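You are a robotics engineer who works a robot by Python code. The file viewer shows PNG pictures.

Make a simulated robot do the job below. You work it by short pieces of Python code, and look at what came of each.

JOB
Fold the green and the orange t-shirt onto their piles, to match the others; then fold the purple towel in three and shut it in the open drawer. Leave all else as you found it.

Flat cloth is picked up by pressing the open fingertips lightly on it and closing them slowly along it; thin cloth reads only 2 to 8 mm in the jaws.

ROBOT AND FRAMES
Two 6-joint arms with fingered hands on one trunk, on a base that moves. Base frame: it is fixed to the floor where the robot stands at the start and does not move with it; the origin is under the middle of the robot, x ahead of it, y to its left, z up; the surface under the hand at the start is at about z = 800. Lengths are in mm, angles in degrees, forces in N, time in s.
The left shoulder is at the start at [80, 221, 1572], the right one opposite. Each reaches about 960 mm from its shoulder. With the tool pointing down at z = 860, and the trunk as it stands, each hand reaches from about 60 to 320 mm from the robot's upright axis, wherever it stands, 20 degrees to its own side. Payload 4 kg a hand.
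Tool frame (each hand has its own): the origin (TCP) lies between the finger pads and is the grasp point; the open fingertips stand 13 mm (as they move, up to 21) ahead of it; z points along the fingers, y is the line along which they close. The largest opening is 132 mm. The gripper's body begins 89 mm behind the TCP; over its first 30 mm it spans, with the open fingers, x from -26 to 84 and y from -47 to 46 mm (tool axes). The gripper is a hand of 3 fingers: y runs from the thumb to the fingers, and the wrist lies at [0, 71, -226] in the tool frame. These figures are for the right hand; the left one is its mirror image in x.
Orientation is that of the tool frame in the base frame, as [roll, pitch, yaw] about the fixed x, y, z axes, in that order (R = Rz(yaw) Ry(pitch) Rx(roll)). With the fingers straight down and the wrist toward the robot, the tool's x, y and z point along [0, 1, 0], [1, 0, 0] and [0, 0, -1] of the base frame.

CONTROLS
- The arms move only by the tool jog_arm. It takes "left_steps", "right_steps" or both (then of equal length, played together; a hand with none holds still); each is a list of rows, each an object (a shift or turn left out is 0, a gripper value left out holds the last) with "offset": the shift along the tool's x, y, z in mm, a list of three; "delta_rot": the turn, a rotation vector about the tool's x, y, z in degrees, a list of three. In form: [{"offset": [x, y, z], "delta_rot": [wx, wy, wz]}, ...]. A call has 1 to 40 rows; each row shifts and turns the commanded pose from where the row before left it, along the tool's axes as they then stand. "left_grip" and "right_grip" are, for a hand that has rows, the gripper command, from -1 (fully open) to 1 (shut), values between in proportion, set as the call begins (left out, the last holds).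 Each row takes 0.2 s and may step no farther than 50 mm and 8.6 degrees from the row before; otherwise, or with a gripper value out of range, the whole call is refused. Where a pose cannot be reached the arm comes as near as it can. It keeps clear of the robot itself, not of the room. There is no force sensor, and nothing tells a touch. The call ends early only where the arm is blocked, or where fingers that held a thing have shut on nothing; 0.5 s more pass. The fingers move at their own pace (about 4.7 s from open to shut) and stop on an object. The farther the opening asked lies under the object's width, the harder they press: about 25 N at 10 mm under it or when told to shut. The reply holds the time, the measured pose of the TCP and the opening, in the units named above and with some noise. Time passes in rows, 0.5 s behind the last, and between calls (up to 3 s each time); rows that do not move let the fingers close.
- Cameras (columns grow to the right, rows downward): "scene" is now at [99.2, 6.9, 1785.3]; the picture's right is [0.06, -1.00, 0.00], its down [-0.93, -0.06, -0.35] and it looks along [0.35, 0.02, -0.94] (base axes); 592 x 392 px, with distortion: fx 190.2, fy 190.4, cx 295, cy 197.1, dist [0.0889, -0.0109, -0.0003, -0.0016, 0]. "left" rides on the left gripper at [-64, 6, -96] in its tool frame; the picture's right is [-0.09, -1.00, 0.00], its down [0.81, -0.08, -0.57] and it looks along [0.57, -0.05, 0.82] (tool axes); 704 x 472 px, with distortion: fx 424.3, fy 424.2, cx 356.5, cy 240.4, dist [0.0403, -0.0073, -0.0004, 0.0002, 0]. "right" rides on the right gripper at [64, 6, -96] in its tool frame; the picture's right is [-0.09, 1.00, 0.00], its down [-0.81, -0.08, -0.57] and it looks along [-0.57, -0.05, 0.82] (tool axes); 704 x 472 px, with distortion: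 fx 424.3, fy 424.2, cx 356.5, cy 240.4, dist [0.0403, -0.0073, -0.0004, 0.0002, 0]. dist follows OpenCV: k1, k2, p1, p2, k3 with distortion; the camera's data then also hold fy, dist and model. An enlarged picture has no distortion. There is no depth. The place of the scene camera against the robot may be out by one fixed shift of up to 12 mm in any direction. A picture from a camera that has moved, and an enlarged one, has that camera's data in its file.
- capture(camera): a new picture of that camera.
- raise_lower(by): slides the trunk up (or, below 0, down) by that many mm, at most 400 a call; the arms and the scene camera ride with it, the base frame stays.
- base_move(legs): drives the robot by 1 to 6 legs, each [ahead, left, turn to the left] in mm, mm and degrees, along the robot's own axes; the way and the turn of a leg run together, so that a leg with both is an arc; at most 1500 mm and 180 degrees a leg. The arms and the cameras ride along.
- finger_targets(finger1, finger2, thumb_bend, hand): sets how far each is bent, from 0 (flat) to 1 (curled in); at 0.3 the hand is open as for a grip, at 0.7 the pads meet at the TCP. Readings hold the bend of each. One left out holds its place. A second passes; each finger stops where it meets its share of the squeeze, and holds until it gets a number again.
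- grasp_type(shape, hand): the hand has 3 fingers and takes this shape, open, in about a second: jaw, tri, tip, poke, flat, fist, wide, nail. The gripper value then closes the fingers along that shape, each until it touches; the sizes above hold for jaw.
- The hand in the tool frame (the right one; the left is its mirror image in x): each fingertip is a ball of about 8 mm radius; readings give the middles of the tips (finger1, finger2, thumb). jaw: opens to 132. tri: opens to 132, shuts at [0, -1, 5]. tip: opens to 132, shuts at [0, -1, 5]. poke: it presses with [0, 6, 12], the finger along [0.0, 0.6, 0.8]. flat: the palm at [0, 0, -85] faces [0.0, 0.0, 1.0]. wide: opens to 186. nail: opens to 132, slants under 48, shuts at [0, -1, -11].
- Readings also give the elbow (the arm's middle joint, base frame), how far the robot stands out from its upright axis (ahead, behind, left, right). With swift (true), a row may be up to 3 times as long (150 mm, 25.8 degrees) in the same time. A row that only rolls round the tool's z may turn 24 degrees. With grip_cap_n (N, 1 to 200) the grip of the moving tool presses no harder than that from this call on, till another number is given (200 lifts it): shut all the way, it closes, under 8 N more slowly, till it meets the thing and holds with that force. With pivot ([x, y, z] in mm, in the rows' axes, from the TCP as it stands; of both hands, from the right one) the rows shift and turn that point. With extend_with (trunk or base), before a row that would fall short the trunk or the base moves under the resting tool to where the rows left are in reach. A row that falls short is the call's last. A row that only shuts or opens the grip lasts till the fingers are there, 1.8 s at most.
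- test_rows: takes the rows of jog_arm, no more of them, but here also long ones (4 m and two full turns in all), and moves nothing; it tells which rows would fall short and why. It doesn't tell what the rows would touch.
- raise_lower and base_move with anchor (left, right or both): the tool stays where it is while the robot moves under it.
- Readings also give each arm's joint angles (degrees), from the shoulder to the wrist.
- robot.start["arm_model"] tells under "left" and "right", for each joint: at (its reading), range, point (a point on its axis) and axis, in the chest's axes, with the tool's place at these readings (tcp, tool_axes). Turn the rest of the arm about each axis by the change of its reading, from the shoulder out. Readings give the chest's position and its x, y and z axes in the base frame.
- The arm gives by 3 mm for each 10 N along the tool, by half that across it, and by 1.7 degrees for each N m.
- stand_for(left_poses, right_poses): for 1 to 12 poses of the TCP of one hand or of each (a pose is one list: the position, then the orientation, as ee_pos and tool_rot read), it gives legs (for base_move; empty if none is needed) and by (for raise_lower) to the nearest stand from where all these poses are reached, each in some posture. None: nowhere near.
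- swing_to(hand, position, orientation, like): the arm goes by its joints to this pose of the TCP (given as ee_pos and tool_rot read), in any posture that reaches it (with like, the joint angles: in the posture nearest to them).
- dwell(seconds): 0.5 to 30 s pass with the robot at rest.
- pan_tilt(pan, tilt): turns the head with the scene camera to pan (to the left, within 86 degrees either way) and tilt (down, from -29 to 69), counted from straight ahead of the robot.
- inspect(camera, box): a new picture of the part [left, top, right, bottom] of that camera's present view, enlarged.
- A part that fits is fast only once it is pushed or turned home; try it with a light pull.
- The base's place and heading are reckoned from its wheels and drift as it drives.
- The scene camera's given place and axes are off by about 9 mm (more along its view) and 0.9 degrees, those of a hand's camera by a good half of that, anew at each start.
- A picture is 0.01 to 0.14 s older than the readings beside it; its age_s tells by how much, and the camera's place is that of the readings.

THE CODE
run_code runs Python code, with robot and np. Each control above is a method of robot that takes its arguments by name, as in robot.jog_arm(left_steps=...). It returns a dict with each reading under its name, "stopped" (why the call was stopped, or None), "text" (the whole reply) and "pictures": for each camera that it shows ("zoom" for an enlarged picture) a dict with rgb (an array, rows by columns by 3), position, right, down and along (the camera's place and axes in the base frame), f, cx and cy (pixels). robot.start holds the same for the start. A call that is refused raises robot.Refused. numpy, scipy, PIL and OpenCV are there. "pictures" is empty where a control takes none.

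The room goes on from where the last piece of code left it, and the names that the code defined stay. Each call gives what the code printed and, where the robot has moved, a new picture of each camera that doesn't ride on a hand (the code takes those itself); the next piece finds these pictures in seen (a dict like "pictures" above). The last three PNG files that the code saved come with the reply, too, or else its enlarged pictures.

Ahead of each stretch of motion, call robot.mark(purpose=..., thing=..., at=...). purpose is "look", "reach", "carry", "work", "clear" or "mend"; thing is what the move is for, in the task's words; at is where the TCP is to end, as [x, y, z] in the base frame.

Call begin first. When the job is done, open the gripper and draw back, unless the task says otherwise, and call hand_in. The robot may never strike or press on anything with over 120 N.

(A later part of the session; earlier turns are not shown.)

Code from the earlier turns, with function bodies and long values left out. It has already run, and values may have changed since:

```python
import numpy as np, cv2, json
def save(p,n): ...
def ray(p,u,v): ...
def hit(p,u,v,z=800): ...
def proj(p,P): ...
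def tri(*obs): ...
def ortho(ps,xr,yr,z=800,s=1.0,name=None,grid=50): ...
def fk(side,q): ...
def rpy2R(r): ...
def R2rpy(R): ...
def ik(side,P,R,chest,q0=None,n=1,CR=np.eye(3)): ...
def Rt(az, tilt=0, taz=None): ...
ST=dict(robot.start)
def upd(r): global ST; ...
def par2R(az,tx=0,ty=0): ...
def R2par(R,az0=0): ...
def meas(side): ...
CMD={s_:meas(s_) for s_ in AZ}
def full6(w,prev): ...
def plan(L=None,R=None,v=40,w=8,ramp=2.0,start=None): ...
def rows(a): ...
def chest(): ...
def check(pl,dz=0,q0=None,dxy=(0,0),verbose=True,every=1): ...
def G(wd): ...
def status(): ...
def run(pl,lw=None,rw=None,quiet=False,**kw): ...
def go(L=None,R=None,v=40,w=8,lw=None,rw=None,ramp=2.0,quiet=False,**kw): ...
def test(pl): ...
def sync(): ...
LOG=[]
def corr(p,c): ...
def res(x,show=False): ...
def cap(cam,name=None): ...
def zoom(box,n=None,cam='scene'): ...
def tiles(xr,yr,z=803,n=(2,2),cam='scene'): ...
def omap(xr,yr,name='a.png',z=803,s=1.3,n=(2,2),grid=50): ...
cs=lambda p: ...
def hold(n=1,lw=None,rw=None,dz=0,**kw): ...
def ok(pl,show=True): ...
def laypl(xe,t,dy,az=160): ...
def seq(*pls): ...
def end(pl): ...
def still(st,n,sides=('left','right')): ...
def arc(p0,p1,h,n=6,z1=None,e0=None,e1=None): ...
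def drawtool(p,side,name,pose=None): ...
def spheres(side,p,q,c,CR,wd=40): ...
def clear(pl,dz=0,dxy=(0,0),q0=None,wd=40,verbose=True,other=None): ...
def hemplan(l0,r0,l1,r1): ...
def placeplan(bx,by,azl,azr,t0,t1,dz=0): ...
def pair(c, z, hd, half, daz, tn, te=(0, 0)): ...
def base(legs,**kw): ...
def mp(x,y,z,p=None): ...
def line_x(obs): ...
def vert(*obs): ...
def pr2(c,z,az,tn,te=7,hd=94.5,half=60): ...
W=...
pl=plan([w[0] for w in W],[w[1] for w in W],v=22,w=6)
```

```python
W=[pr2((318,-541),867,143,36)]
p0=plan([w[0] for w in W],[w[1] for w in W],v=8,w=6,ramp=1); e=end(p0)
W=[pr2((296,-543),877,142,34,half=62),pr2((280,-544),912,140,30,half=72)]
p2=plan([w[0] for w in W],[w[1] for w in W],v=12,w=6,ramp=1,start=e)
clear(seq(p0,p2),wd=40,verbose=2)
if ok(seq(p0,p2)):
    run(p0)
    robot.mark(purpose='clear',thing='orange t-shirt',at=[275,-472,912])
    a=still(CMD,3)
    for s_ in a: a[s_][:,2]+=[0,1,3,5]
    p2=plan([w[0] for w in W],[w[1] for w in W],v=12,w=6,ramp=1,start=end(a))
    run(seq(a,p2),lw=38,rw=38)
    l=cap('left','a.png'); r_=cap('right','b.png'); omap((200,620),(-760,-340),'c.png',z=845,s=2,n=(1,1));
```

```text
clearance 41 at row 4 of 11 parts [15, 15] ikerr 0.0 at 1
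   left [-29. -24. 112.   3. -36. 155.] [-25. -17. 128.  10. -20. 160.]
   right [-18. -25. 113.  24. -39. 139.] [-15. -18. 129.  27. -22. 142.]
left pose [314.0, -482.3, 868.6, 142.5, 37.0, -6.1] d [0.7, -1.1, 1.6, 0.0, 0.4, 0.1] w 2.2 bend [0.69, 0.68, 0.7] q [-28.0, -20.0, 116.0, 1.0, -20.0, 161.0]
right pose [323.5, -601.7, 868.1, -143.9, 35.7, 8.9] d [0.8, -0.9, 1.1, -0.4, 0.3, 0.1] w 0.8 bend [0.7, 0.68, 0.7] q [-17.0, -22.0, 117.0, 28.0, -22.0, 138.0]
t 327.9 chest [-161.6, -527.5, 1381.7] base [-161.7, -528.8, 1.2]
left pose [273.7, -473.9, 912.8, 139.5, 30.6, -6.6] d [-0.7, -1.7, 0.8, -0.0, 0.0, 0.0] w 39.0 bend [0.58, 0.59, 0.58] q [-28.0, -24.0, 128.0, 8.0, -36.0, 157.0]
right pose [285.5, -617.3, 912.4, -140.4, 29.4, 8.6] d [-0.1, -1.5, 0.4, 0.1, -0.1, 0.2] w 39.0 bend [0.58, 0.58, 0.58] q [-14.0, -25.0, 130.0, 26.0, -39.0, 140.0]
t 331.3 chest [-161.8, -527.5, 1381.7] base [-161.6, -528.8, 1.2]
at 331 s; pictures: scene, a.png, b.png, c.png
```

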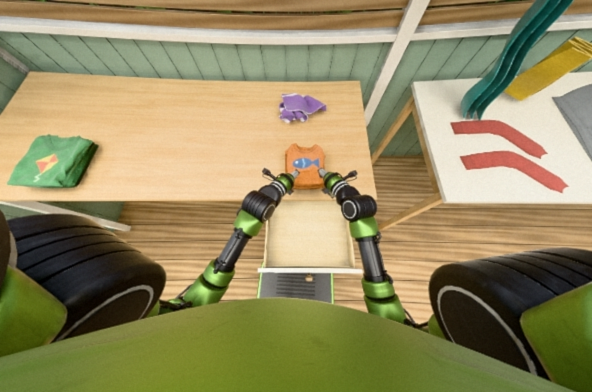

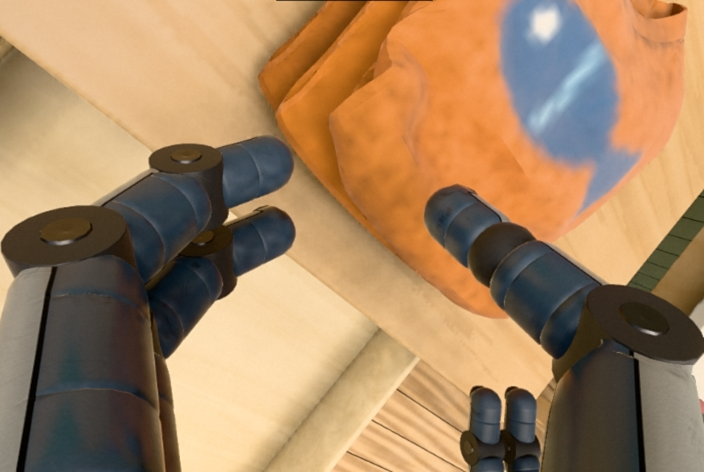

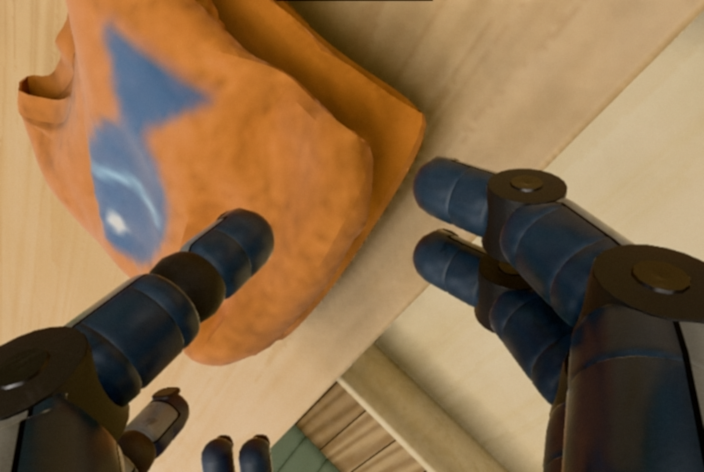

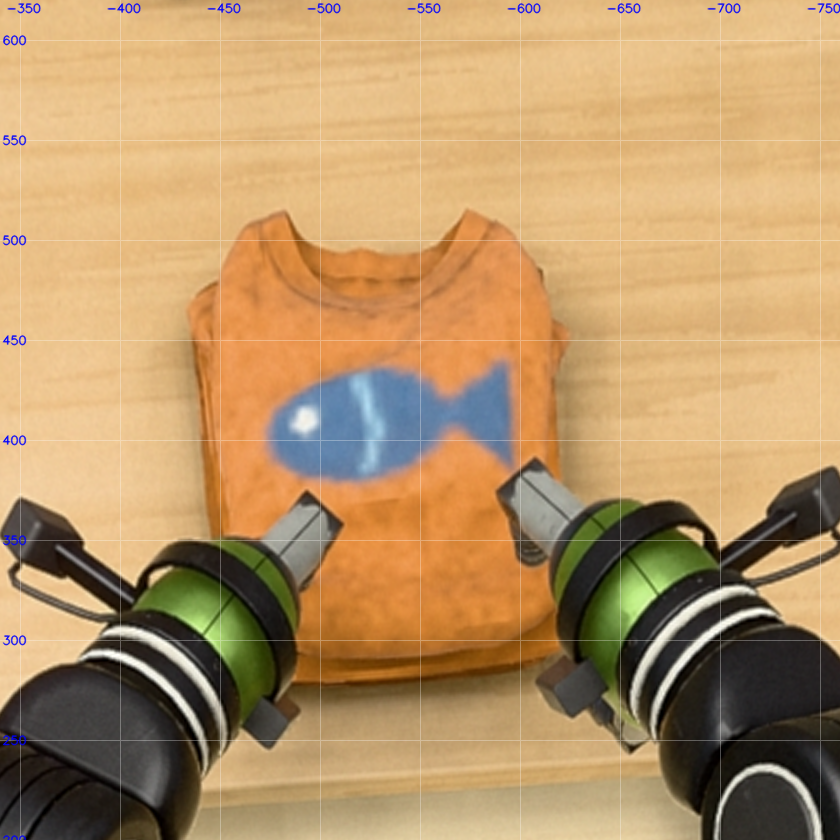

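```python
print('eye',tri((l,545,24),(r_,116,222),mp(410,-492,845)))
print('stripe near',tri((l,535,128),(r_,160,232),mp(384,-524,845)),'tail near',tri((r_,212,99),mp(387,-596,845)),'tail far',tri((r_,106,26),mp(440,-593,845)))
print('neckL',tri((r_,19,80),mp(514,-574,845)),tri((l,686,7),mp(514,-482,845)),tri((l,686,7),mp(514,-574,845)),tri((r_,19,80),mp(514,-482,845)))
print('pile corner R',tri((r_,425,122),mp(296,-628,845)),'pile corner L',tri((l,277,118),mp(284,-460,845)), 'fold corner L',tri((l,332,118),(r_,215,364)))
```

```text
eye (array([ 387. , -494.4,  881.3]), [1.3, 0.7, 1.0])
stripe near (array([ 358.7, -523.5,  886.8]), [0.4, 1.1, 0.9]) tail near (array([ 366.5, -592.7,  877.7]), [1.1, 1.1]) tail far (array([ 411.6, -589. ,  887.8]), [0.2, 0.2])
neckL (array([ 439., -561.,  917.]), [18.0, 18.0]) (array([ 426.7, -499.3,  927.1]), [23.3, 23.3]) (array([ 506. , -573.4,  855.4]), [0.1, 0.1]) (array([ 506. , -483.1,  857.1]), [1.1, 1.1])
pile corner R (array([ 302.1, -629.1,  834. ]), [1.0, 1.0]) pile corner L (array([ 287.5, -459.6,  838.2]), [0.4, 0.4]) fold corner L (array([ 298.6, -462.4,  874.8]), [2.9, 2.9])
at 331 s; pictures: none, as the robot has not moved
```

```python
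robot.mark(purpose='work',thing='orange t-shirt',at=[385,-535,872])
pl=plan([[290,-420,935,135,24,-6],[330,-340,950,132,16,-4],[335,-335,950,132,16,-4]],[[330,-585,935,-130,18,5],[382,-537,925,-115,4,0],[385,-535,874,-112,2,0]],v=24)
clear(pl,wd=50,verbose=2)
if ok(pl):
    run(pl,rw=46); cap('right','a.png')
    go(None,[[385,-535,868]],v=4,ramp=1)
    go(None,[[380,-545,915],[340,-640,945,-122,12,4]],v=26)
    r_=cap('right','b.png'); l=cap('left'); omap((200,620),(-760,-340),'c.png',z=845,s=2,n=(1,1));
```

```text
clearance 54 at row 0 of 11 parts [15, 15] ikerr 0.0 at 11
   left [-26. -23. 126.  10. -80. 129.] [  6.  -5. 131.  37. -36. 155.]
   right [-18. -25.  96.  22. -84. 132.] [-15.  13. 129.  29. -39. 144.]
left pose [334.5, -336.1, 950.8, 132.0, 15.9, -3.9] d [-0.5, -1.1, 0.8, 0.0, -0.1, 0.1] w 39.0 bend [0.58, 0.59, 0.58] q [6.0, -5.0, 127.0, 37.0, -80.0, 130.0]
right pose [384.8, -536.5, 874.2, -112.0, 2.1, 0.0] d [-0.2, -1.5, 0.2, 0.0, 0.1, 0.0] w 46.2 bend [0.56, 0.56, 0.56] q [-18.0, 12.0, 97.0, 29.0, -80.0, 132.0]
t 334.4 chest [-160.1, -527.0, 1381.7] base [-161.6, -528.8, 1.2]
left pose [334.4, -336.2, 950.8, 132.0, 15.9, -3.9] d [-0.6, -1.2, 0.8, 0.0, -0.1, 0.1] w 39.0 bend [0.58, 0.59, 0.58] q [6.0, -5.0, 127.0, 37.0, -80.0, 130.0]
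right pose [384.1, -536.5, 869.6, -112.0, 2.1, 0.0] d [-0.9, -1.5, 1.6, 0.0, 0.1, 0.0] w 46.2 bend [0.56, 0.56, 0.56] q [-18.0, 12.0, 97.0, 29.0, -79.0, 132.0]
t 335.4 chest [-160.3, -527.0, 1381.8] base [-161.6, -528.8, 1.2]
left pose [334.6, -336.4, 950.8, 132.0, 15.8, -4.0] d [-0.4, -1.4, 0.8, 0.0, -0.2, -0.0] w 39.0 bend [0.58, 0.59, 0.58] q [6.0, -5.0, 127.0, 37.0, -80.0, 130.0]
right pose [339.4, -642.1, 945.4, -121.9, 11.8, 4.1] d [-0.6, -2.1, 0.4, 0.1, -0.2, 0.1] w 46.8 bend [0.56, 0.56, 0.56] q [-4.0, -2.0, 124.0, 34.0, -83.0, 132.0]
t 337.6 chest [-160.5, -527.3, 1381.7] base [-161.6, -528.8, 1.2]
at 338 s; pictures: scene, a.png, b.png, c.png
```

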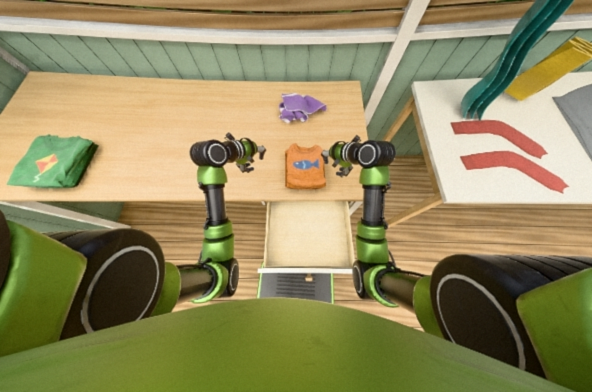

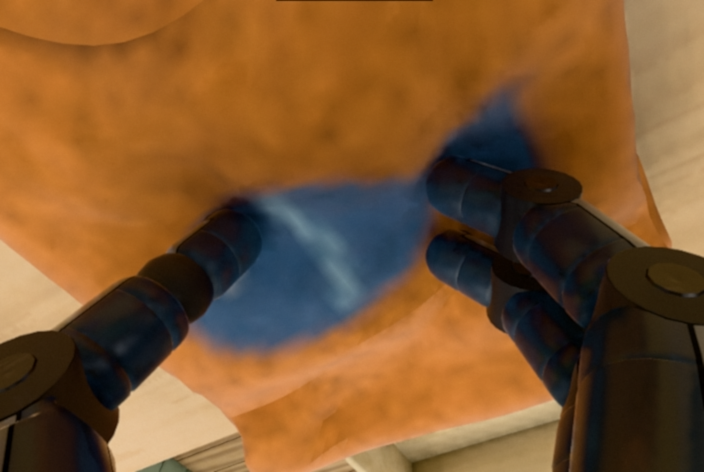

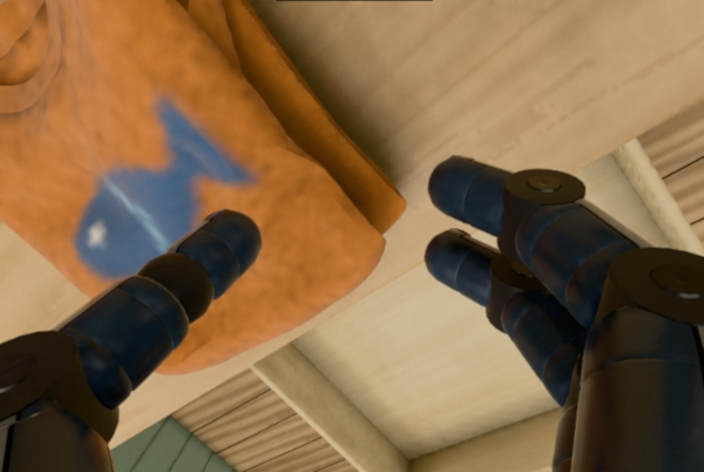

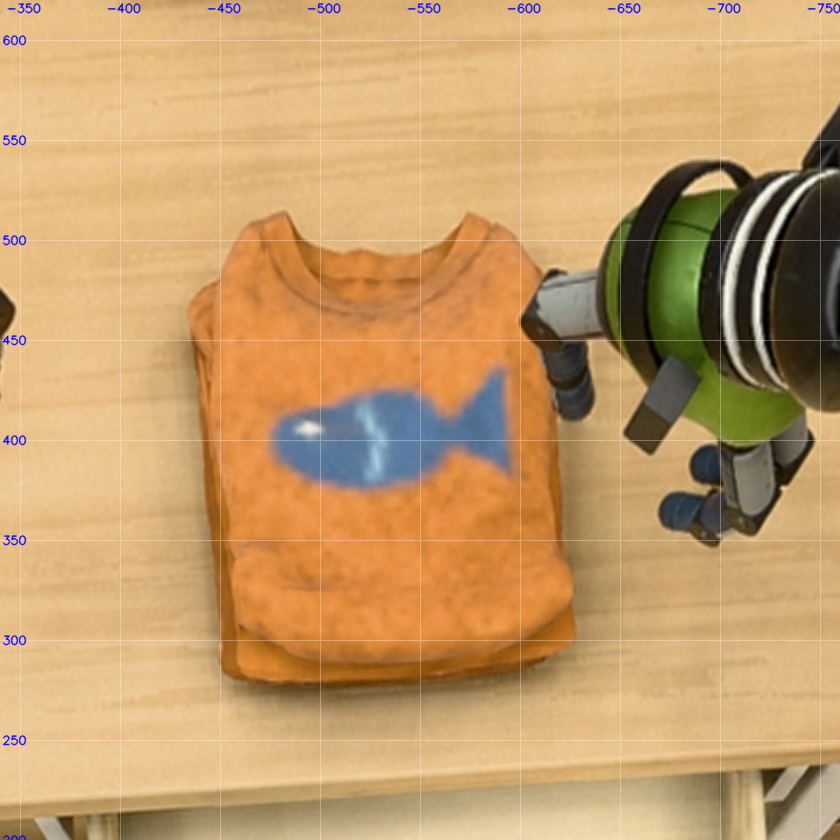

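```python
print('eye',tri((r_,97,236),mp(405,-494,845)),'stripe near',tri((r_,167,250),mp(380,-526,845)),'stripe far',tri((r_,106,180),mp(420,-522,845)),'tail near',tri((r_,259,181),mp(382,-596,845)),'tail far',tri((r_,161,97),mp(438,-591,845)))
save(l,'a.png')
def heightmap(pa,pb,xr,yr,zs,s=1.0,win=21):
    best=None
    for z in zs:
        A=ortho(pa,xr,yr,z=z,s=s,grid=0).astype(np.float32);B=ortho(pb,xr,yr,z=z,s=s,grid=0).astype(np.float32)
        f=lambda I:(lambda g:cv2.GaussianBlur(g,(0,0),1.2*s)-cv2.GaussianBlur(g,(0,0),6*s))(np.log(I.mean(2)+8))
        a,b=f(A),f(B); k=(win,win)
        n=cv2.blur(a*b,k)/np.sqrt(cv2.blur(a*a,k)*cv2.blur(b*b,k)+1e-12)
        if best is None: best=n;Z=np.full(n.shape,z,float)
        m=n>best; best=np.where(m,n,best);Z[m]=z
    return Z,best
zs_=zoom([275,130,335,200])
Zm,Cm=heightmap(zs_,r_,(290,510),(-630,-430),np.arange(835,900,1.5),win=29)
np.set_printoptions(linewidth=200)
print('y',np.arange(-440,-630,-20))
for i in range(10,220,20): print(510-i,' '.join('%4d'%Zm[i,j] if Cm[i,j]>0.6 else '   .' for j in range(10,200,20)))
```

```text
eye (array([ 387.1, -495.3,  873.8]), [0.3, 0.3]) stripe near (array([ 361.1, -526.2,  876.9]), [0.5, 0.5]) stripe far (array([ 404.4, -522.1,  869.6]), [0.1, 0.1]) tail near (array([ 362.1, -593.4,  878. ]), [0.9, 0.9]) tail far (array([ 410.2, -587.7,  885.9]), [0.9, 0.9])
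y [-440 -460 -480 -500 -520 -540 -560 -580 -600 -620]
500    .    .    .    .    .    .    .    .    .    .
480    .    .    .    .    .    .    .    .    .    .
460    .    .    .    .    .    .    .    .    .    .
440    .    .    .    .    .    .    .    .    .    .
420    .    .    .  866    .    .  883  883  842    .
400  860    .  874  872  872    .  880  881    .    .
380    .    .    .  874  874  875    .  878  863  862
360    .    .    .    .    .    .    .    .  865  863
340    .    .    .    .    .    .    .    .  863  860
320    .    .    .    .    .    .    .    .    .    .
300    .    .    .    .    .    .  886  886    .    .
at 338 s; pictures: a.png
```

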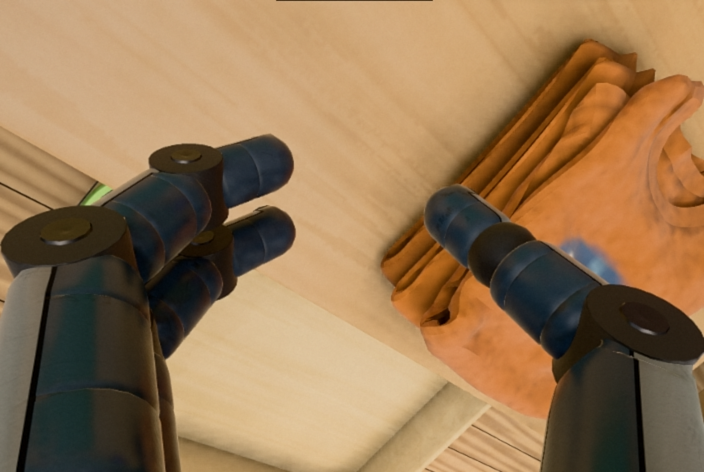

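```python
def pat(x,yc,z,half=46): return pair((x,yc),z,94.5,half,(143-5-90,-143-5-90),-6,(-9,9))
A=[pat(420,-529,925,70),pat(428,-529,895),pat(428,-529,866)]
B=[pat(424,-529,905),pat(350,-536,908),pat(343,-537,866)]
Cc=[pat(343,-537,905),pat(350,-537,950,130)]
pa=plan([w[0] for w in A],[w[1] for w in A],v=22); pb=plan([w[0] for w in B],[w[1] for w in B],v=22,start=end(pa)); pc=plan([w[0] for w in Cc],[w[1] for w in Cc],v=26,start=end(pb))
pl=seq(pa,pb,pc); clear(pl,wd=50,verbose=2)
if ok(pl):
    robot.mark(purpose='work',thing='orange t-shirt',at=[428,-483,866])
    run(pa,lw=50,rw=50); run(pb); run(pc)
    r_=cap('right','b.png'); l=cap('left','a.png'); omap((200,620),(-760,-340),'c.png',z=860,s=2,n=(1,1));
```

```text
clearance 5 at row 17 of 31 parts [15, 15] ikerr 0.0 at 6
   left [-16.  -5.  88.  23. -90. 129.] [  6.  18. 126.  37. -71. 165.]
   right [-12.  -1.  87.  23. -92. 132.] [  0.  19. 123.  33. -72. 164.]
left pose [423.7, -484.8, 867.6, 142.6, -5.3, -9.0] d [-0.7, -1.7, 1.6, 0.1, -0.0, 0.4] w 50.0 bend [0.55, 0.55, 0.55] q [-13.0, 17.0, 89.0, 25.0, -71.0, 158.0]
right pose [430.5, -577.2, 866.9, -143.8, -6.9, 8.7] d [-1.1, -2.3, 0.9, -0.3, -0.2, 0.2] w 50.0 bend [0.55, 0.55, 0.55] q [-10.0, 17.0, 89.0, 25.0, -73.0, 158.0]
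t 340.7 chest [-159.5, -527.5, 1381.8] base [-161.6, -528.8, 1.2]
left pose [338.4, -493.3, 867.7, 142.6, -5.2, -9.1] d [-1.0, -2.2, 1.7, 0.1, 0.1, 0.3] w 50.2 bend [0.55, 0.55, 0.55] q [-17.0, 4.0, 105.0, 23.0, -73.0, 163.0]
right pose [345.9, -584.8, 867.3, -143.7, -6.7, 8.9] d [-0.7, -1.9, 1.3, -0.2, 0.0, 0.4] w 49.5 bend [0.55, 0.55, 0.55] q [-11.0, 4.0, 105.0, 24.0, -76.0, 161.0]
t 343.3 chest [-160.5, -527.5, 1381.8] base [-161.6, -528.8, 1.2]
left pose [339.1, -409.1, 950.8, 142.6, -5.2, -9.1] d [-0.7, -1.7, 0.8, 0.1, 0.1, 0.3] w 50.5 bend [0.54, 0.55, 0.55] q [-5.0, 7.0, 117.0, 29.0, -91.0, 159.0]
right pose [359.6, -668.9, 949.7, -143.6, -6.7, 8.8] d [-0.6, -2.3, -0.3, -0.1, -0.1, 0.3] w 50.5 bend [0.55, 0.55, 0.55] q [1.0, 9.0, 114.0, 30.0, -93.0, 158.0]
t 345.5 chest [-159.6, -527.6, 1381.7] base [-161.7, -528.8, 1.2]
at 345 s; pictures: scene, b.png, a.png, c.png
```

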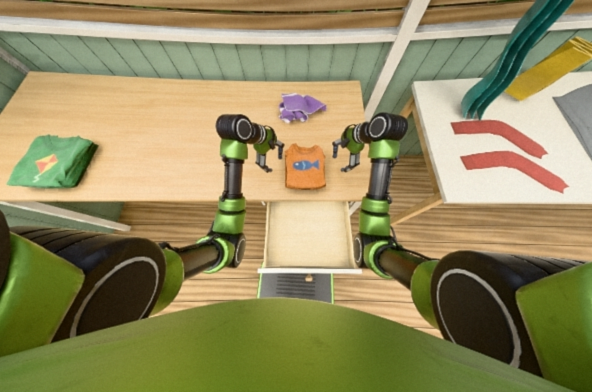

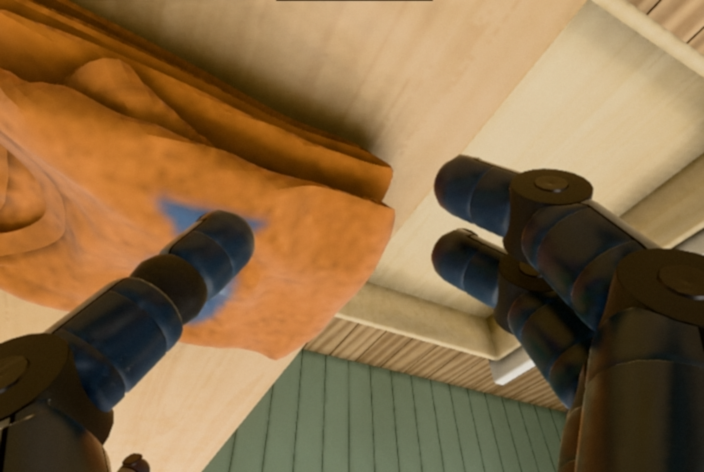

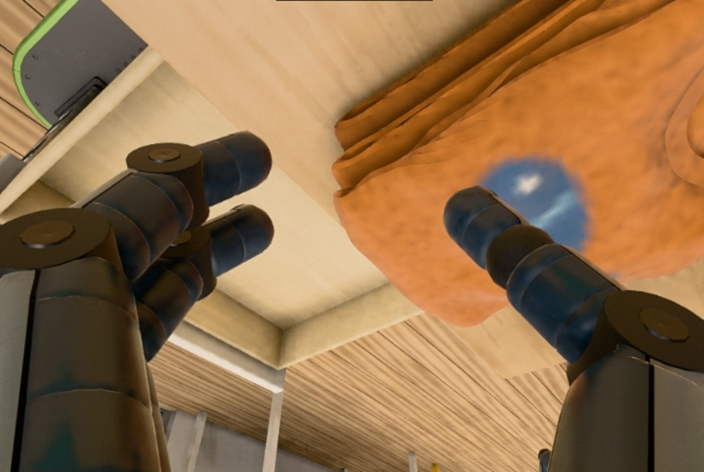

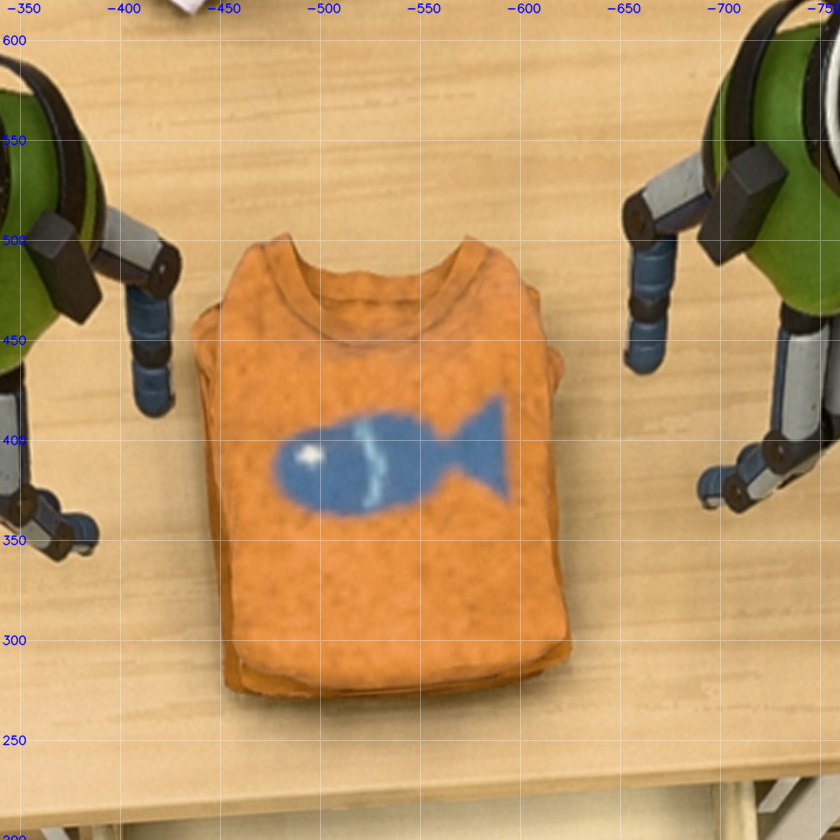

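```python
print('eye',tri((l,527,184),mp(392,-495,860)),'stripe far',tri((l,574,195),mp(406,-521,860)),'tail far',tri((r_,162,201),mp(423,-590,860)),'tail near',tri((r_,266,222),mp(370,-594,860)))
zs_=zoom([275,130,335,200])
for cam_ in (l,r_):
    Zm,Cm=heightmap(zs_,cam_,(280,510),(-630,-430),np.arange(835,900,1.5),win=29)
    print('y  ',' '.join('%4d'%v for v in np.arange(-440,-630,-20)))
    for i in range(10,230,20): print(510-i,' '.join('%4d'%Zm[i,j] if Cm[i,j]>0.5 else '   .' for j in range(10,200,20)))
DZ=zoom([245,190,375,300],'a.png'); TZ=zoom([270,82,336,132],'b.png')
print('drawer floor corner',tri((l,279,366),(r_,0,0)) if 0 else '')
```

```text
eye (array([ 383. , -495.5,  874.5]), [0.3, 0.3]) stripe far (array([ 400.8, -521.1,  868.6]), [0.2, 0.2]) tail far (array([ 407.8, -588.5,  881.8]), [1.0, 1.0]) tail near (array([ 360.8, -593. ,  874.7]), [0.8, 0.8])
y   -440 -460 -480 -500 -520 -540 -560 -580 -600 -620
500    .    .    .    .    .    .    .    .    .    .
480    .    .    .    .    .  862    .    .    .    .
460    .    .    .    .    .  880    .    .    .    .
440    .    .    .    .  883  881    .    .    .    .
420    .  863  871  868  869  875  878    .    .    .
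400  863  862  874  872  869    .    .    .    .    .
380  835  860  874  874  841    .    .    .    .    .
360  835  863    .    .    .    .    .    .    .    .
340  865  865    .    .    .    .    .    .    .    .
320  865  863  869    .    .    .    .    .    .    .
300    .    .    .    .    .    .    .  868    .  847
y   -440 -460 -480 -500 -520 -540 -560 -580 -600 -620
500    .    .    .    .    .    .    .    .    .    .
480    .    .    .    .    .    .    .    .    .    .
460    .    .    .    .    .    .    .    .    .    .
440    .    .    .  860  871    .    .    .  865  866
420    .    .    .    .    .    .    .  881  866  868
400    .    .    .    .    .    .    .    .    .  859
380    .    .    .    .    .    .    .    .  860  860
360    .    .    .    .    .  868    .    .  860  859
340  863    .    .  871    .    .    .    .  862  857
320  860  860    .  869  869  869    .  869  865    .
300    .    .    .    .    .  868  868  868    .    .
drawer floor corner
at 345 s; pictures: a.png, b.png
```

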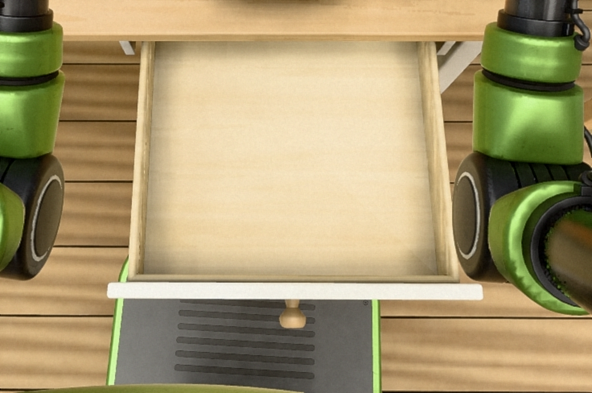

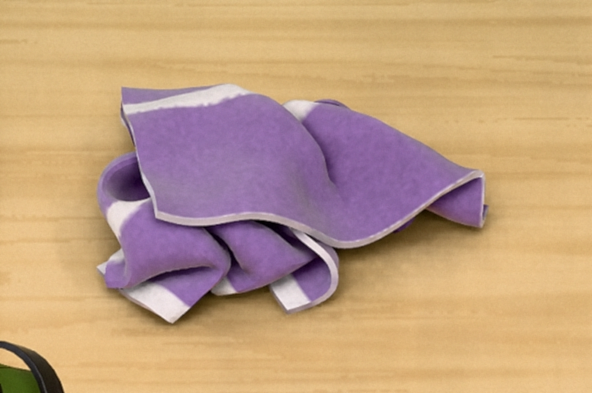

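```python
pa=plan([[345,-380,960,140,0,-6],[350,-365,965,140,4,-5],[352,-360,968,140,5,-5]],[[415,-590,930,-122,0,3],[434,-550,905,-110,0,0],[434,-549,866,-110,0,0]],v=24)
pb=plan([[354,-358,968],[420,-340,985,140,12,-4],[520,-330,1000,140,22,-6]],[[436,-552,915,-112,2,0],[500,-600,975,-125,14,3],[600,-640,985,-140,28,6]],v=34,start=end(pa))
pl=seq(pa,pb); clear(pl,wd=50,verbose=2)
if ok(pl):
    run(pa,rw=44)
    robot.mark(purpose='reach',thing='purple towel',at=[680,-430,830])
    run(pb)
    r_=cap('right','b.png'); l=cap('left','a.png'); omap((250,900),(-760,-300),'c.png',z=830,s=1.5,n=(2,1));
```

```text
clearance 97 at row 8 of 20 parts [15, 5] ikerr 0.0 at 1
   left [ -4.   5. 101.  29. -91. 134.] [  4.  20. 121.  36. -70. 158.]
   right [-14.  10.  84.  29. -92. 127.] [  0.  26. 113.  32. -52. 158.]
left pose [350.6, -361.4, 969.1, 139.9, 4.7, -5.1] d [-1.4, -1.4, 1.1, -0.1, -0.3, -0.1] w 50.5 bend [0.54, 0.55, 0.55] q [0.0, 4.0, 122.0, 30.0, -89.0, 148.0]
right pose [433.6, -550.6, 868.1, -110.1, -0.1, -0.1] d [-0.4, -1.6, 2.1, -0.1, -0.1, -0.1] w 44.0 bend [0.57, 0.57, 0.57] q [-14.0, 20.0, 85.0, 32.0, -81.0, 127.0]
t 347.9 chest [-160.2, -527.0, 1381.8] base [-161.7, -528.8, 1.2]
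left pose [519.1, -331.5, 1000.9, 140.0, 21.8, -5.8] d [-0.9, -1.5, 0.9, -0.0, -0.2, 0.2] w 50.5 bend [0.54, 0.55, 0.55] q [4.0, 19.0, 102.0, 35.0, -70.0, 135.0]
right pose [599.6, -642.8, 984.8, -140.1, 28.0, 6.3] d [-0.4, -2.8, -0.2, -0.1, -0.0, 0.3] w 43.5 bend [0.57, 0.56, 0.57] q [-3.0, 25.0, 88.0, 32.0, -53.0, 134.0]
t 350.5 chest [-158.5, -527.3, 1381.7] base [-161.7, -528.8, 1.2]
at 350 s; pictures: scene, b.png, a.png, c.png
```

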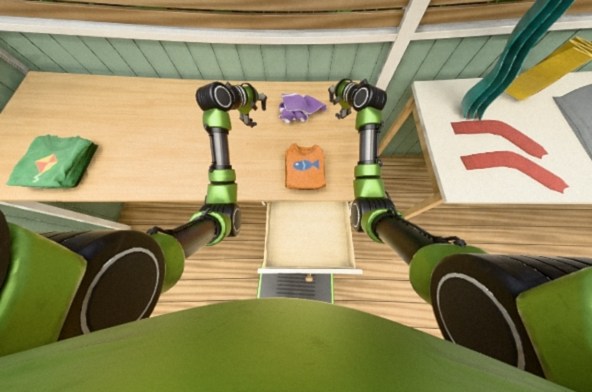

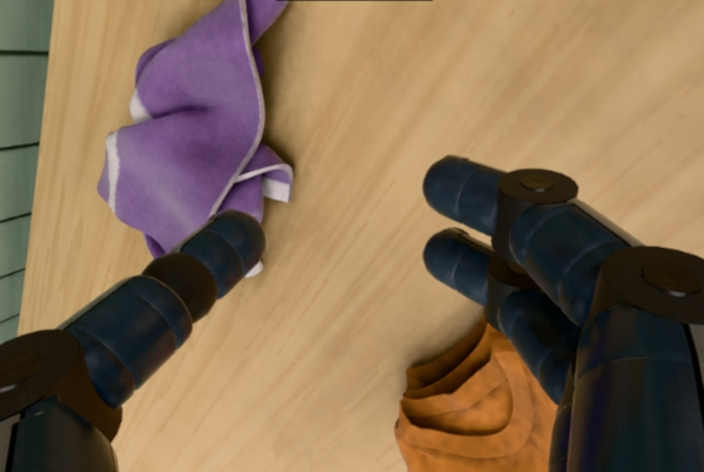

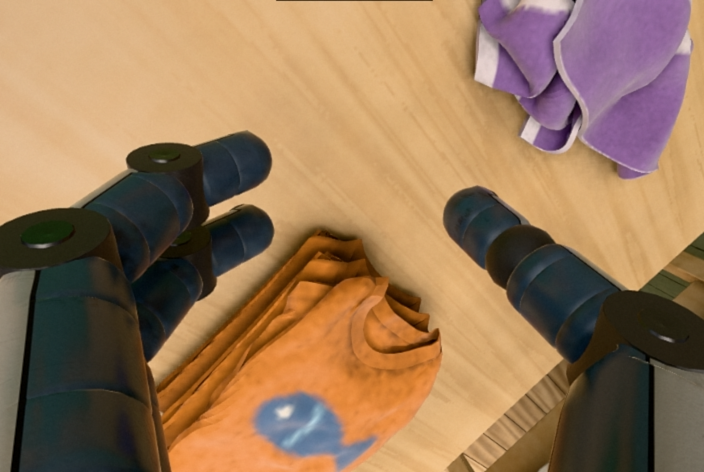

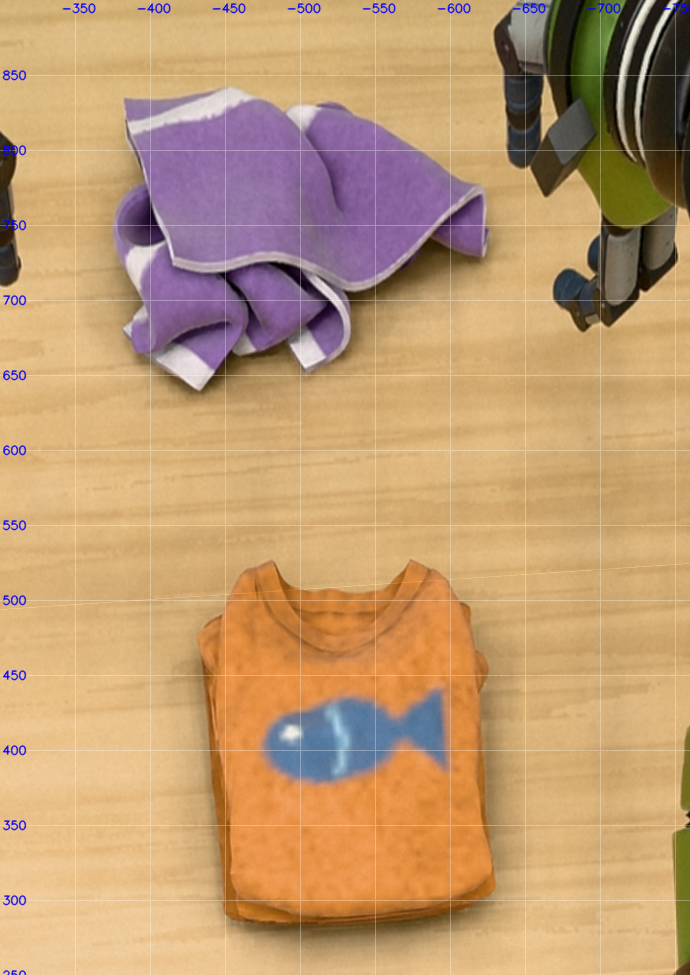

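```python
zl=zoom([450,0,704,190],'a.png','left'); zr=zoom([80,40,320,290],'b.png','right'); zs=zoom([275,88,315,128],'c.png')
```

```text
at 350 s; pictures: a.png, b.png, c.png
```

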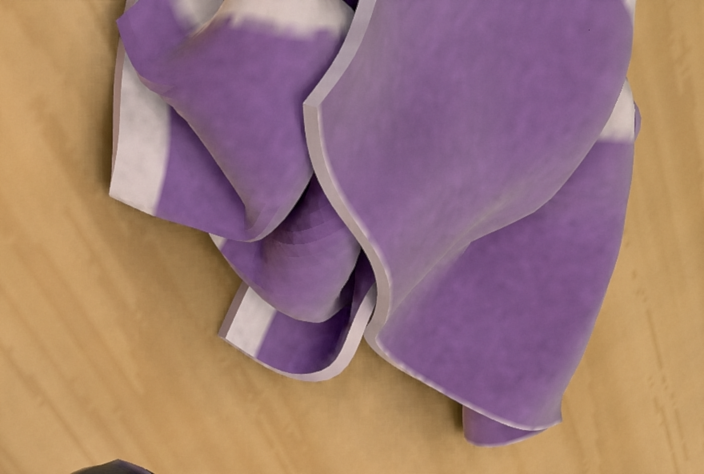

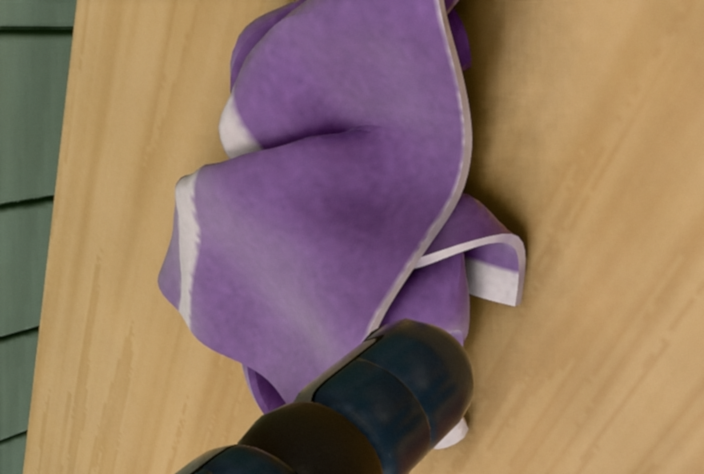

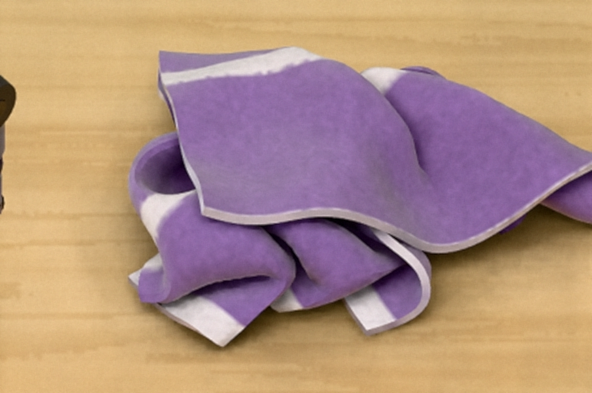

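```python
print('P',tri((zl,222,335),(zr,518,305),(zs,365,333)),'Pband',tri((zl,256,359),(zr,518,272),(zs,395,324)),'P loop',tri((zl,322,380),(zr,522,240),(zs,428,300)))
print('Q',tri((zl,110,195),(zs,222,346)),'Q band',tri((zl,157,215),(zs,245,327)),'Q loop',tri((zl,250,239),(zs,293,272)),'Q left fold',tri((zl,118,22),(zs,140,298)))
print('T',tri((zl,308,102),(zs,203,212)))
print('drawer',[hit(DZ,u,v,z).round() for u,v,z in[(108,297,770),(482,299,770),(292,328,730),(131,282,760),(458,282,760)]])
ll=[p for p in LOG if p['cam']=='left' and abs(p['st']['clock']-345.5)<.2][0]; rr=[p for p in LOG if p['cam']=='right' and abs(p['st']['clock']-345.5)<.2][0]
print('front right floor',tri((ll,282,329),(DZ,437,274)),'front right rim',tri((ll,279,367),(DZ,449,277)),'panel end R',tri((ll,280,391),(DZ,482,299)),tri((ll,283,371),(DZ,482,285)),'panel end L',tri((rr,500,385),(DZ,108,297)),'rim L',tri((rr,497,358),(DZ,136,278)))
```

```text
P (array([ 677.7, -501.8,  802.7]), [0.3, 0.3, 0.2]) Pband (array([ 683.6, -517. ,  805.7]), [0.5, 1.4, 1.3]) P loop (array([ 691. , -533.9,  815.9]), [5.2, 3.8, 1.9])
Q (array([ 662.7, -429.7,  804.3]), [0.4, 0.4]) Q band (array([ 669.1, -441.4,  812.1]), [0.1, 0.1]) Q loop (array([ 688.3, -463.5,  827. ]), [2.7, 2.7]) Q left fold (array([ 683.7, -386. ,  811.5]), [0.8, 0.8])
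T (array([ 696.9, -419.7,  857.1]), [0.5, 0.5])
drawer [array([ -64., -370.,  770.]), array([ -37., -783.,  770.]), array([ -83., -577.,  730.]), array([ -47., -392.,  760.]), array([ -20., -760.,  760.])]
front right floor (array([ -10.9, -754.9,  685.5]), [1.3, 1.3]) front right rim (array([ -13.6, -756.7,  744.7]), [2.5, 2.5]) panel end R (array([ -34.9, -787.8,  762.8]), [2.7, 2.7]) (array([ -24.5, -789.7,  737.1]), [5.8, 5.8]) panel end L (array([ -63.5, -368. ,  768.9]), [1.7, 1.7]) rim L (array([ -41.2, -393.1,  746.4]), [1.7, 1.7])
at 350 s; pictures: none, as the robot has not moved
```

```python
base([[82,0,0]])
def tilted(P,az,t): # fingers lean away from az by t
    a=np.radians(az+180); return [*P,az,t*np.cos(a),t*np.sin(a)]
pl=plan([tilted((672,-398,866),138,40)],None,v=30); clear(pl,verbose=2)
if ok(pl):
    run(pl,lw=30); l=cap('left','a.png'); r_=cap('right','b.png'); zs=zoom([262,92,332,152],'c.png')
```

```text
left pose [598.5, -327.6, 1001.2, 140.2, 22.0, -5.7] d [0.0, 0.0, 0.0, 0.0, 0.0, 0.0] w 50.5 bend [0.54, 0.55, 0.55] q [4.0, 19.0, 102.0, 35.0, -70.0, 135.0]
right pose [679.8, -638.7, 985.0, -139.9, 28.0, 6.2] d [0.0, 0.0, 0.0, 0.0, 0.0, 0.0] w 43.5 bend [0.57, 0.56, 0.57] q [-3.0, 25.0, 88.0, 32.0, -53.0, 134.0]
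t 352.5 chest [-78.7, -525.2, 1381.7] base [-81.6, -525.3, 1.2]
clearance 197 at row 6 of 8 parts [15, 15] ikerr 0.0 at 0
   left [  3.  19.  60.  35. -70.  93.] [  4.  26. 101.  81. -46. 135.]
   right [ -3.  26.  86.  32. -53. 134.] [ -3.  26.  86.  32. -53. 134.]
left pose [672.6, -397.9, 865.0, 137.9, 29.5, -26.6] d [0.6, 0.1, -1.0, -0.1, -0.3, 0.1] w 29.5 bend [0.61, 0.61, 0.61] q [3.0, 25.0, 61.0, 80.0, -46.0, 94.0]
right pose [680.6, -638.7, 984.4, -139.9, 27.9, 6.4] d [0.8, 0.0, -0.6, 0.1, -0.1, 0.1] w 43.5 bend [0.57, 0.56, 0.57] q [-3.0, 25.0, 88.0, 32.0, -53.0, 134.0]
t 354.5 chest [-77.3, -525.3, 1381.7] base [-81.6, -525.3, 1.2]
at 355 s; pictures: scene, a.png, b.png, c.png
```

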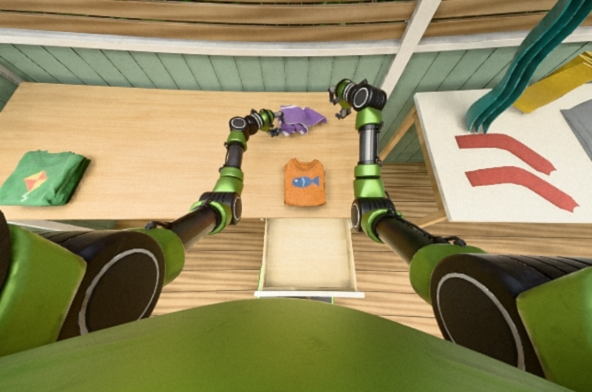

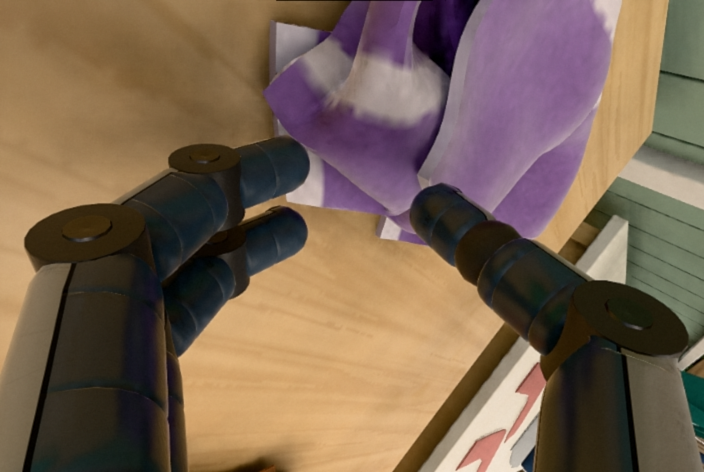

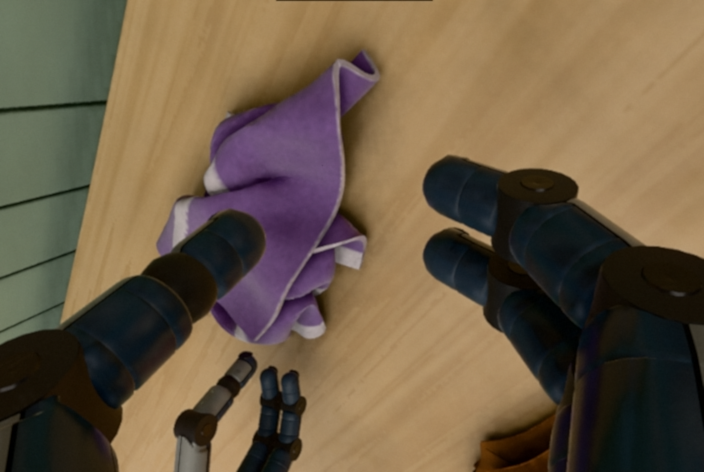

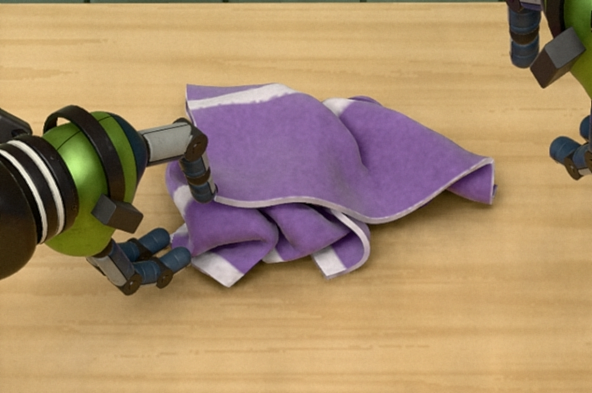

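```python
status()
l=cap('left','a.png'); r_=cap('right','b.png'); s_=cap('scene','c.png')
```

```text
left pose [672.6, -397.9, 865.0, 137.9, 29.5, -26.6] d [0.6, 0.1, -1.0, -0.1, -0.3, 0.1] w 29.5 bend [0.61, 0.61, 0.61] q [3.0, 25.0, 61.0, 80.0, -46.0, 94.0]
right pose [680.6, -638.7, 984.4, -139.9, 27.9, 6.4] d [0.8, 0.0, -0.6, 0.1, -0.1, 0.1] w 43.5 bend [0.57, 0.56, 0.57] q [-3.0, 25.0, 88.0, 32.0, -53.0, 134.0]
t 354.5 chest [-77.3, -525.3, 1381.7] base [-81.6, -525.3, 1.2]
at 355 s; pictures: a.png, b.png, c.png
```

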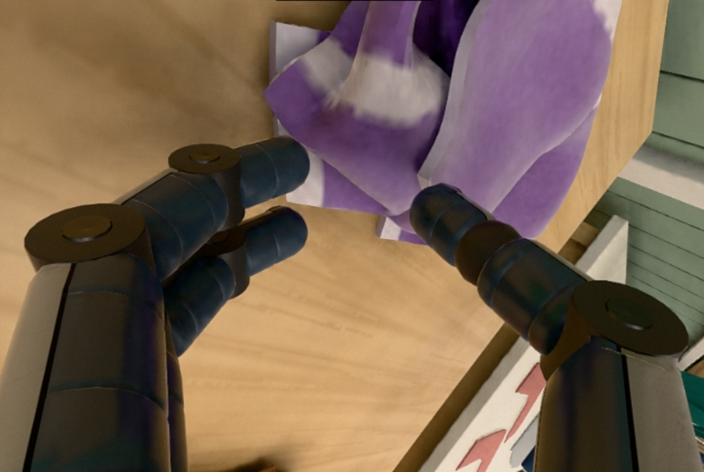

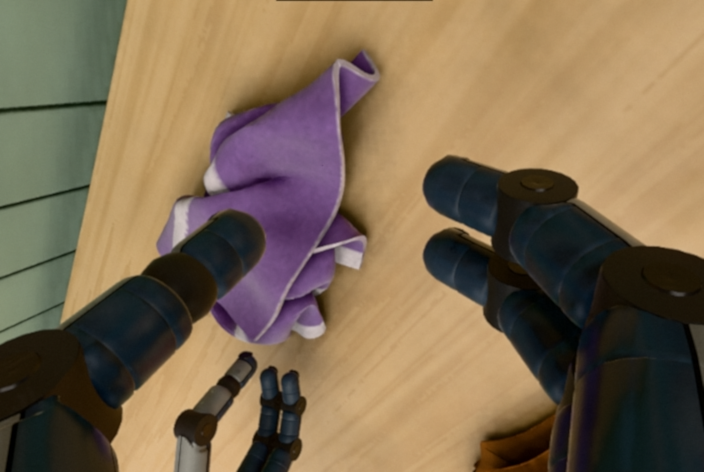

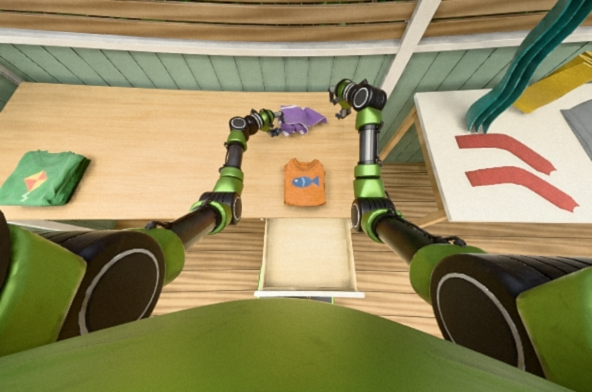

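```python
zs=zoom([262,92,342,146],'c.png')
zl=zoom([250,60,550,262],'a.png','left')
zr=zoom([190,240,370,400],'b.png','right')
print(tri((l,420,178),(r_,255,340)))
print(tilted((714,-437,857),138,40))
```

```text
(array([ 697.2, -417.2,  858.8]), [0.9, 0.9])
[714, -437, 857, 138, np.float64(29.725793019095768), np.float64(-26.765224254354326)]
at 355 s; pictures: c.png, a.png, b.png
```

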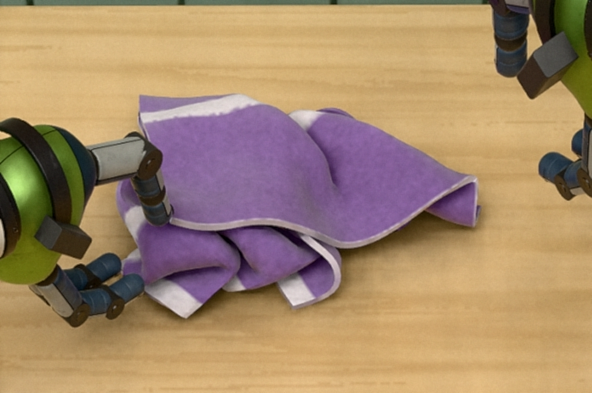

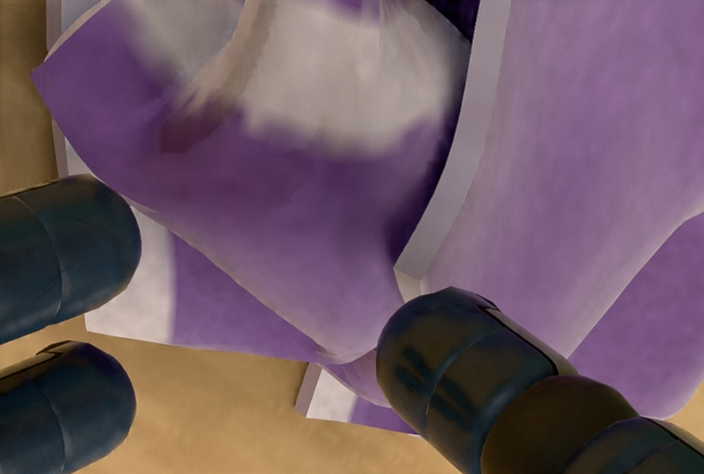

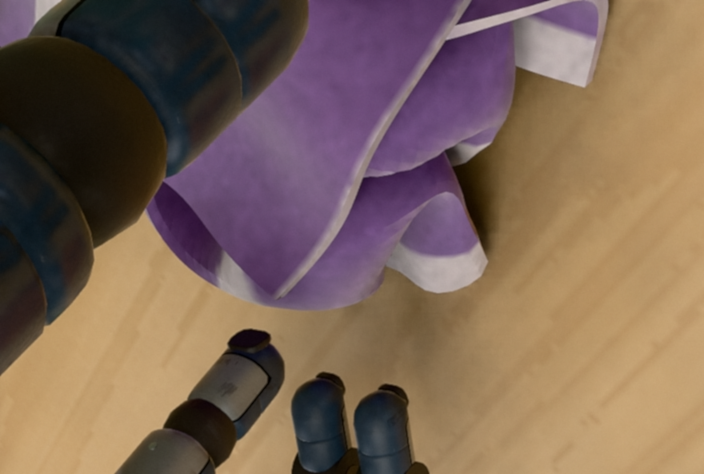

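```python
T,e=tri((zl,397,268),(zr,278,296),(zs,172,219)); print(T,e)
print(tri((zl,397,268),(zr,278,296)))
print({k:v for k,v in ST.items() if 'left' in k and ('tip' in k or 'finger' in k or 'thumb' in k)})
print([k for k in ST.keys()])
# edge curve: intersect rays of zl edge with zr edge polyline
def raydir(p,u,v):
    a=hit(p,u,v,800); return np.array(p['position']),(a-np.array(p['position']))/np.linalg.norm(a-np.array(p['position']))
def curve(p1,pts1,p2,poly2):
    poly2=np.array(poly2,float); t=np.linspace(0,len(poly2)-1,200); P=np.c_[np.interp(t,range(len(poly2)),poly2[:,0]),np.interp(t,range(len(poly2)),poly2[:,1])]
    for (u,v) in pts1:
        best=min((tri((p1,u,v),(p2,*q)) for q in P),key=lambda r:sum(r[1])); print((u,v),best)
curve(zl,[(425,215),(452,150),(470,70),(480,5)],zr,[(278,296),(320,250),(350,200),(375,145),(420,70),(465,5)])
```

```text
[ 697.9 -418.   858.4] [1.6, 0.9, 1.4]
(array([ 697.4, -416.4,  858.1]), [0.7, 0.7])
{'left_fingertips': [[-12.5, 22.3, 5.4], [12.4, 23.4, 5.0], [-0.1, -24.0, 3.5]]}
['stopped', 'text', 'clock', 'left_ee_pos', 'left_tool_rot', 'left_width', 'left_shape', 'left_bend', 'left_fingertips', 'left_joint angles', 'left_elbow', 'right_ee_pos', 'right_tool_rot', 'right_width', 'right_shape', 'right_bend', 'right_fingertips', 'right_joint angles', 'right_elbow', 'trunk travel left (down, up)', 'robot x, y, heading', 'stands out', 'chest position', 'chest axes', 'head pan, tilt', 'pictures', 'arm_model', "left joints allow a turn about the tool's z of", "right joints allow a turn about the tool's z of"]
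(425, 215) (array([ 701.3, -413.5,  857.4]), [3.1, 3.1])
(452, 150) (array([ 705.3, -409.3,  856.3]), [7.1, 7.1])
(470, 70) (array([ 709.2, -403.1,  854.2]), [11.1, 11.1])
(480, 5) (array([ 712. , -397.9,  852.5]), [13.9, 13.9])
at 355 s; pictures: none, as the robot has not moved
```

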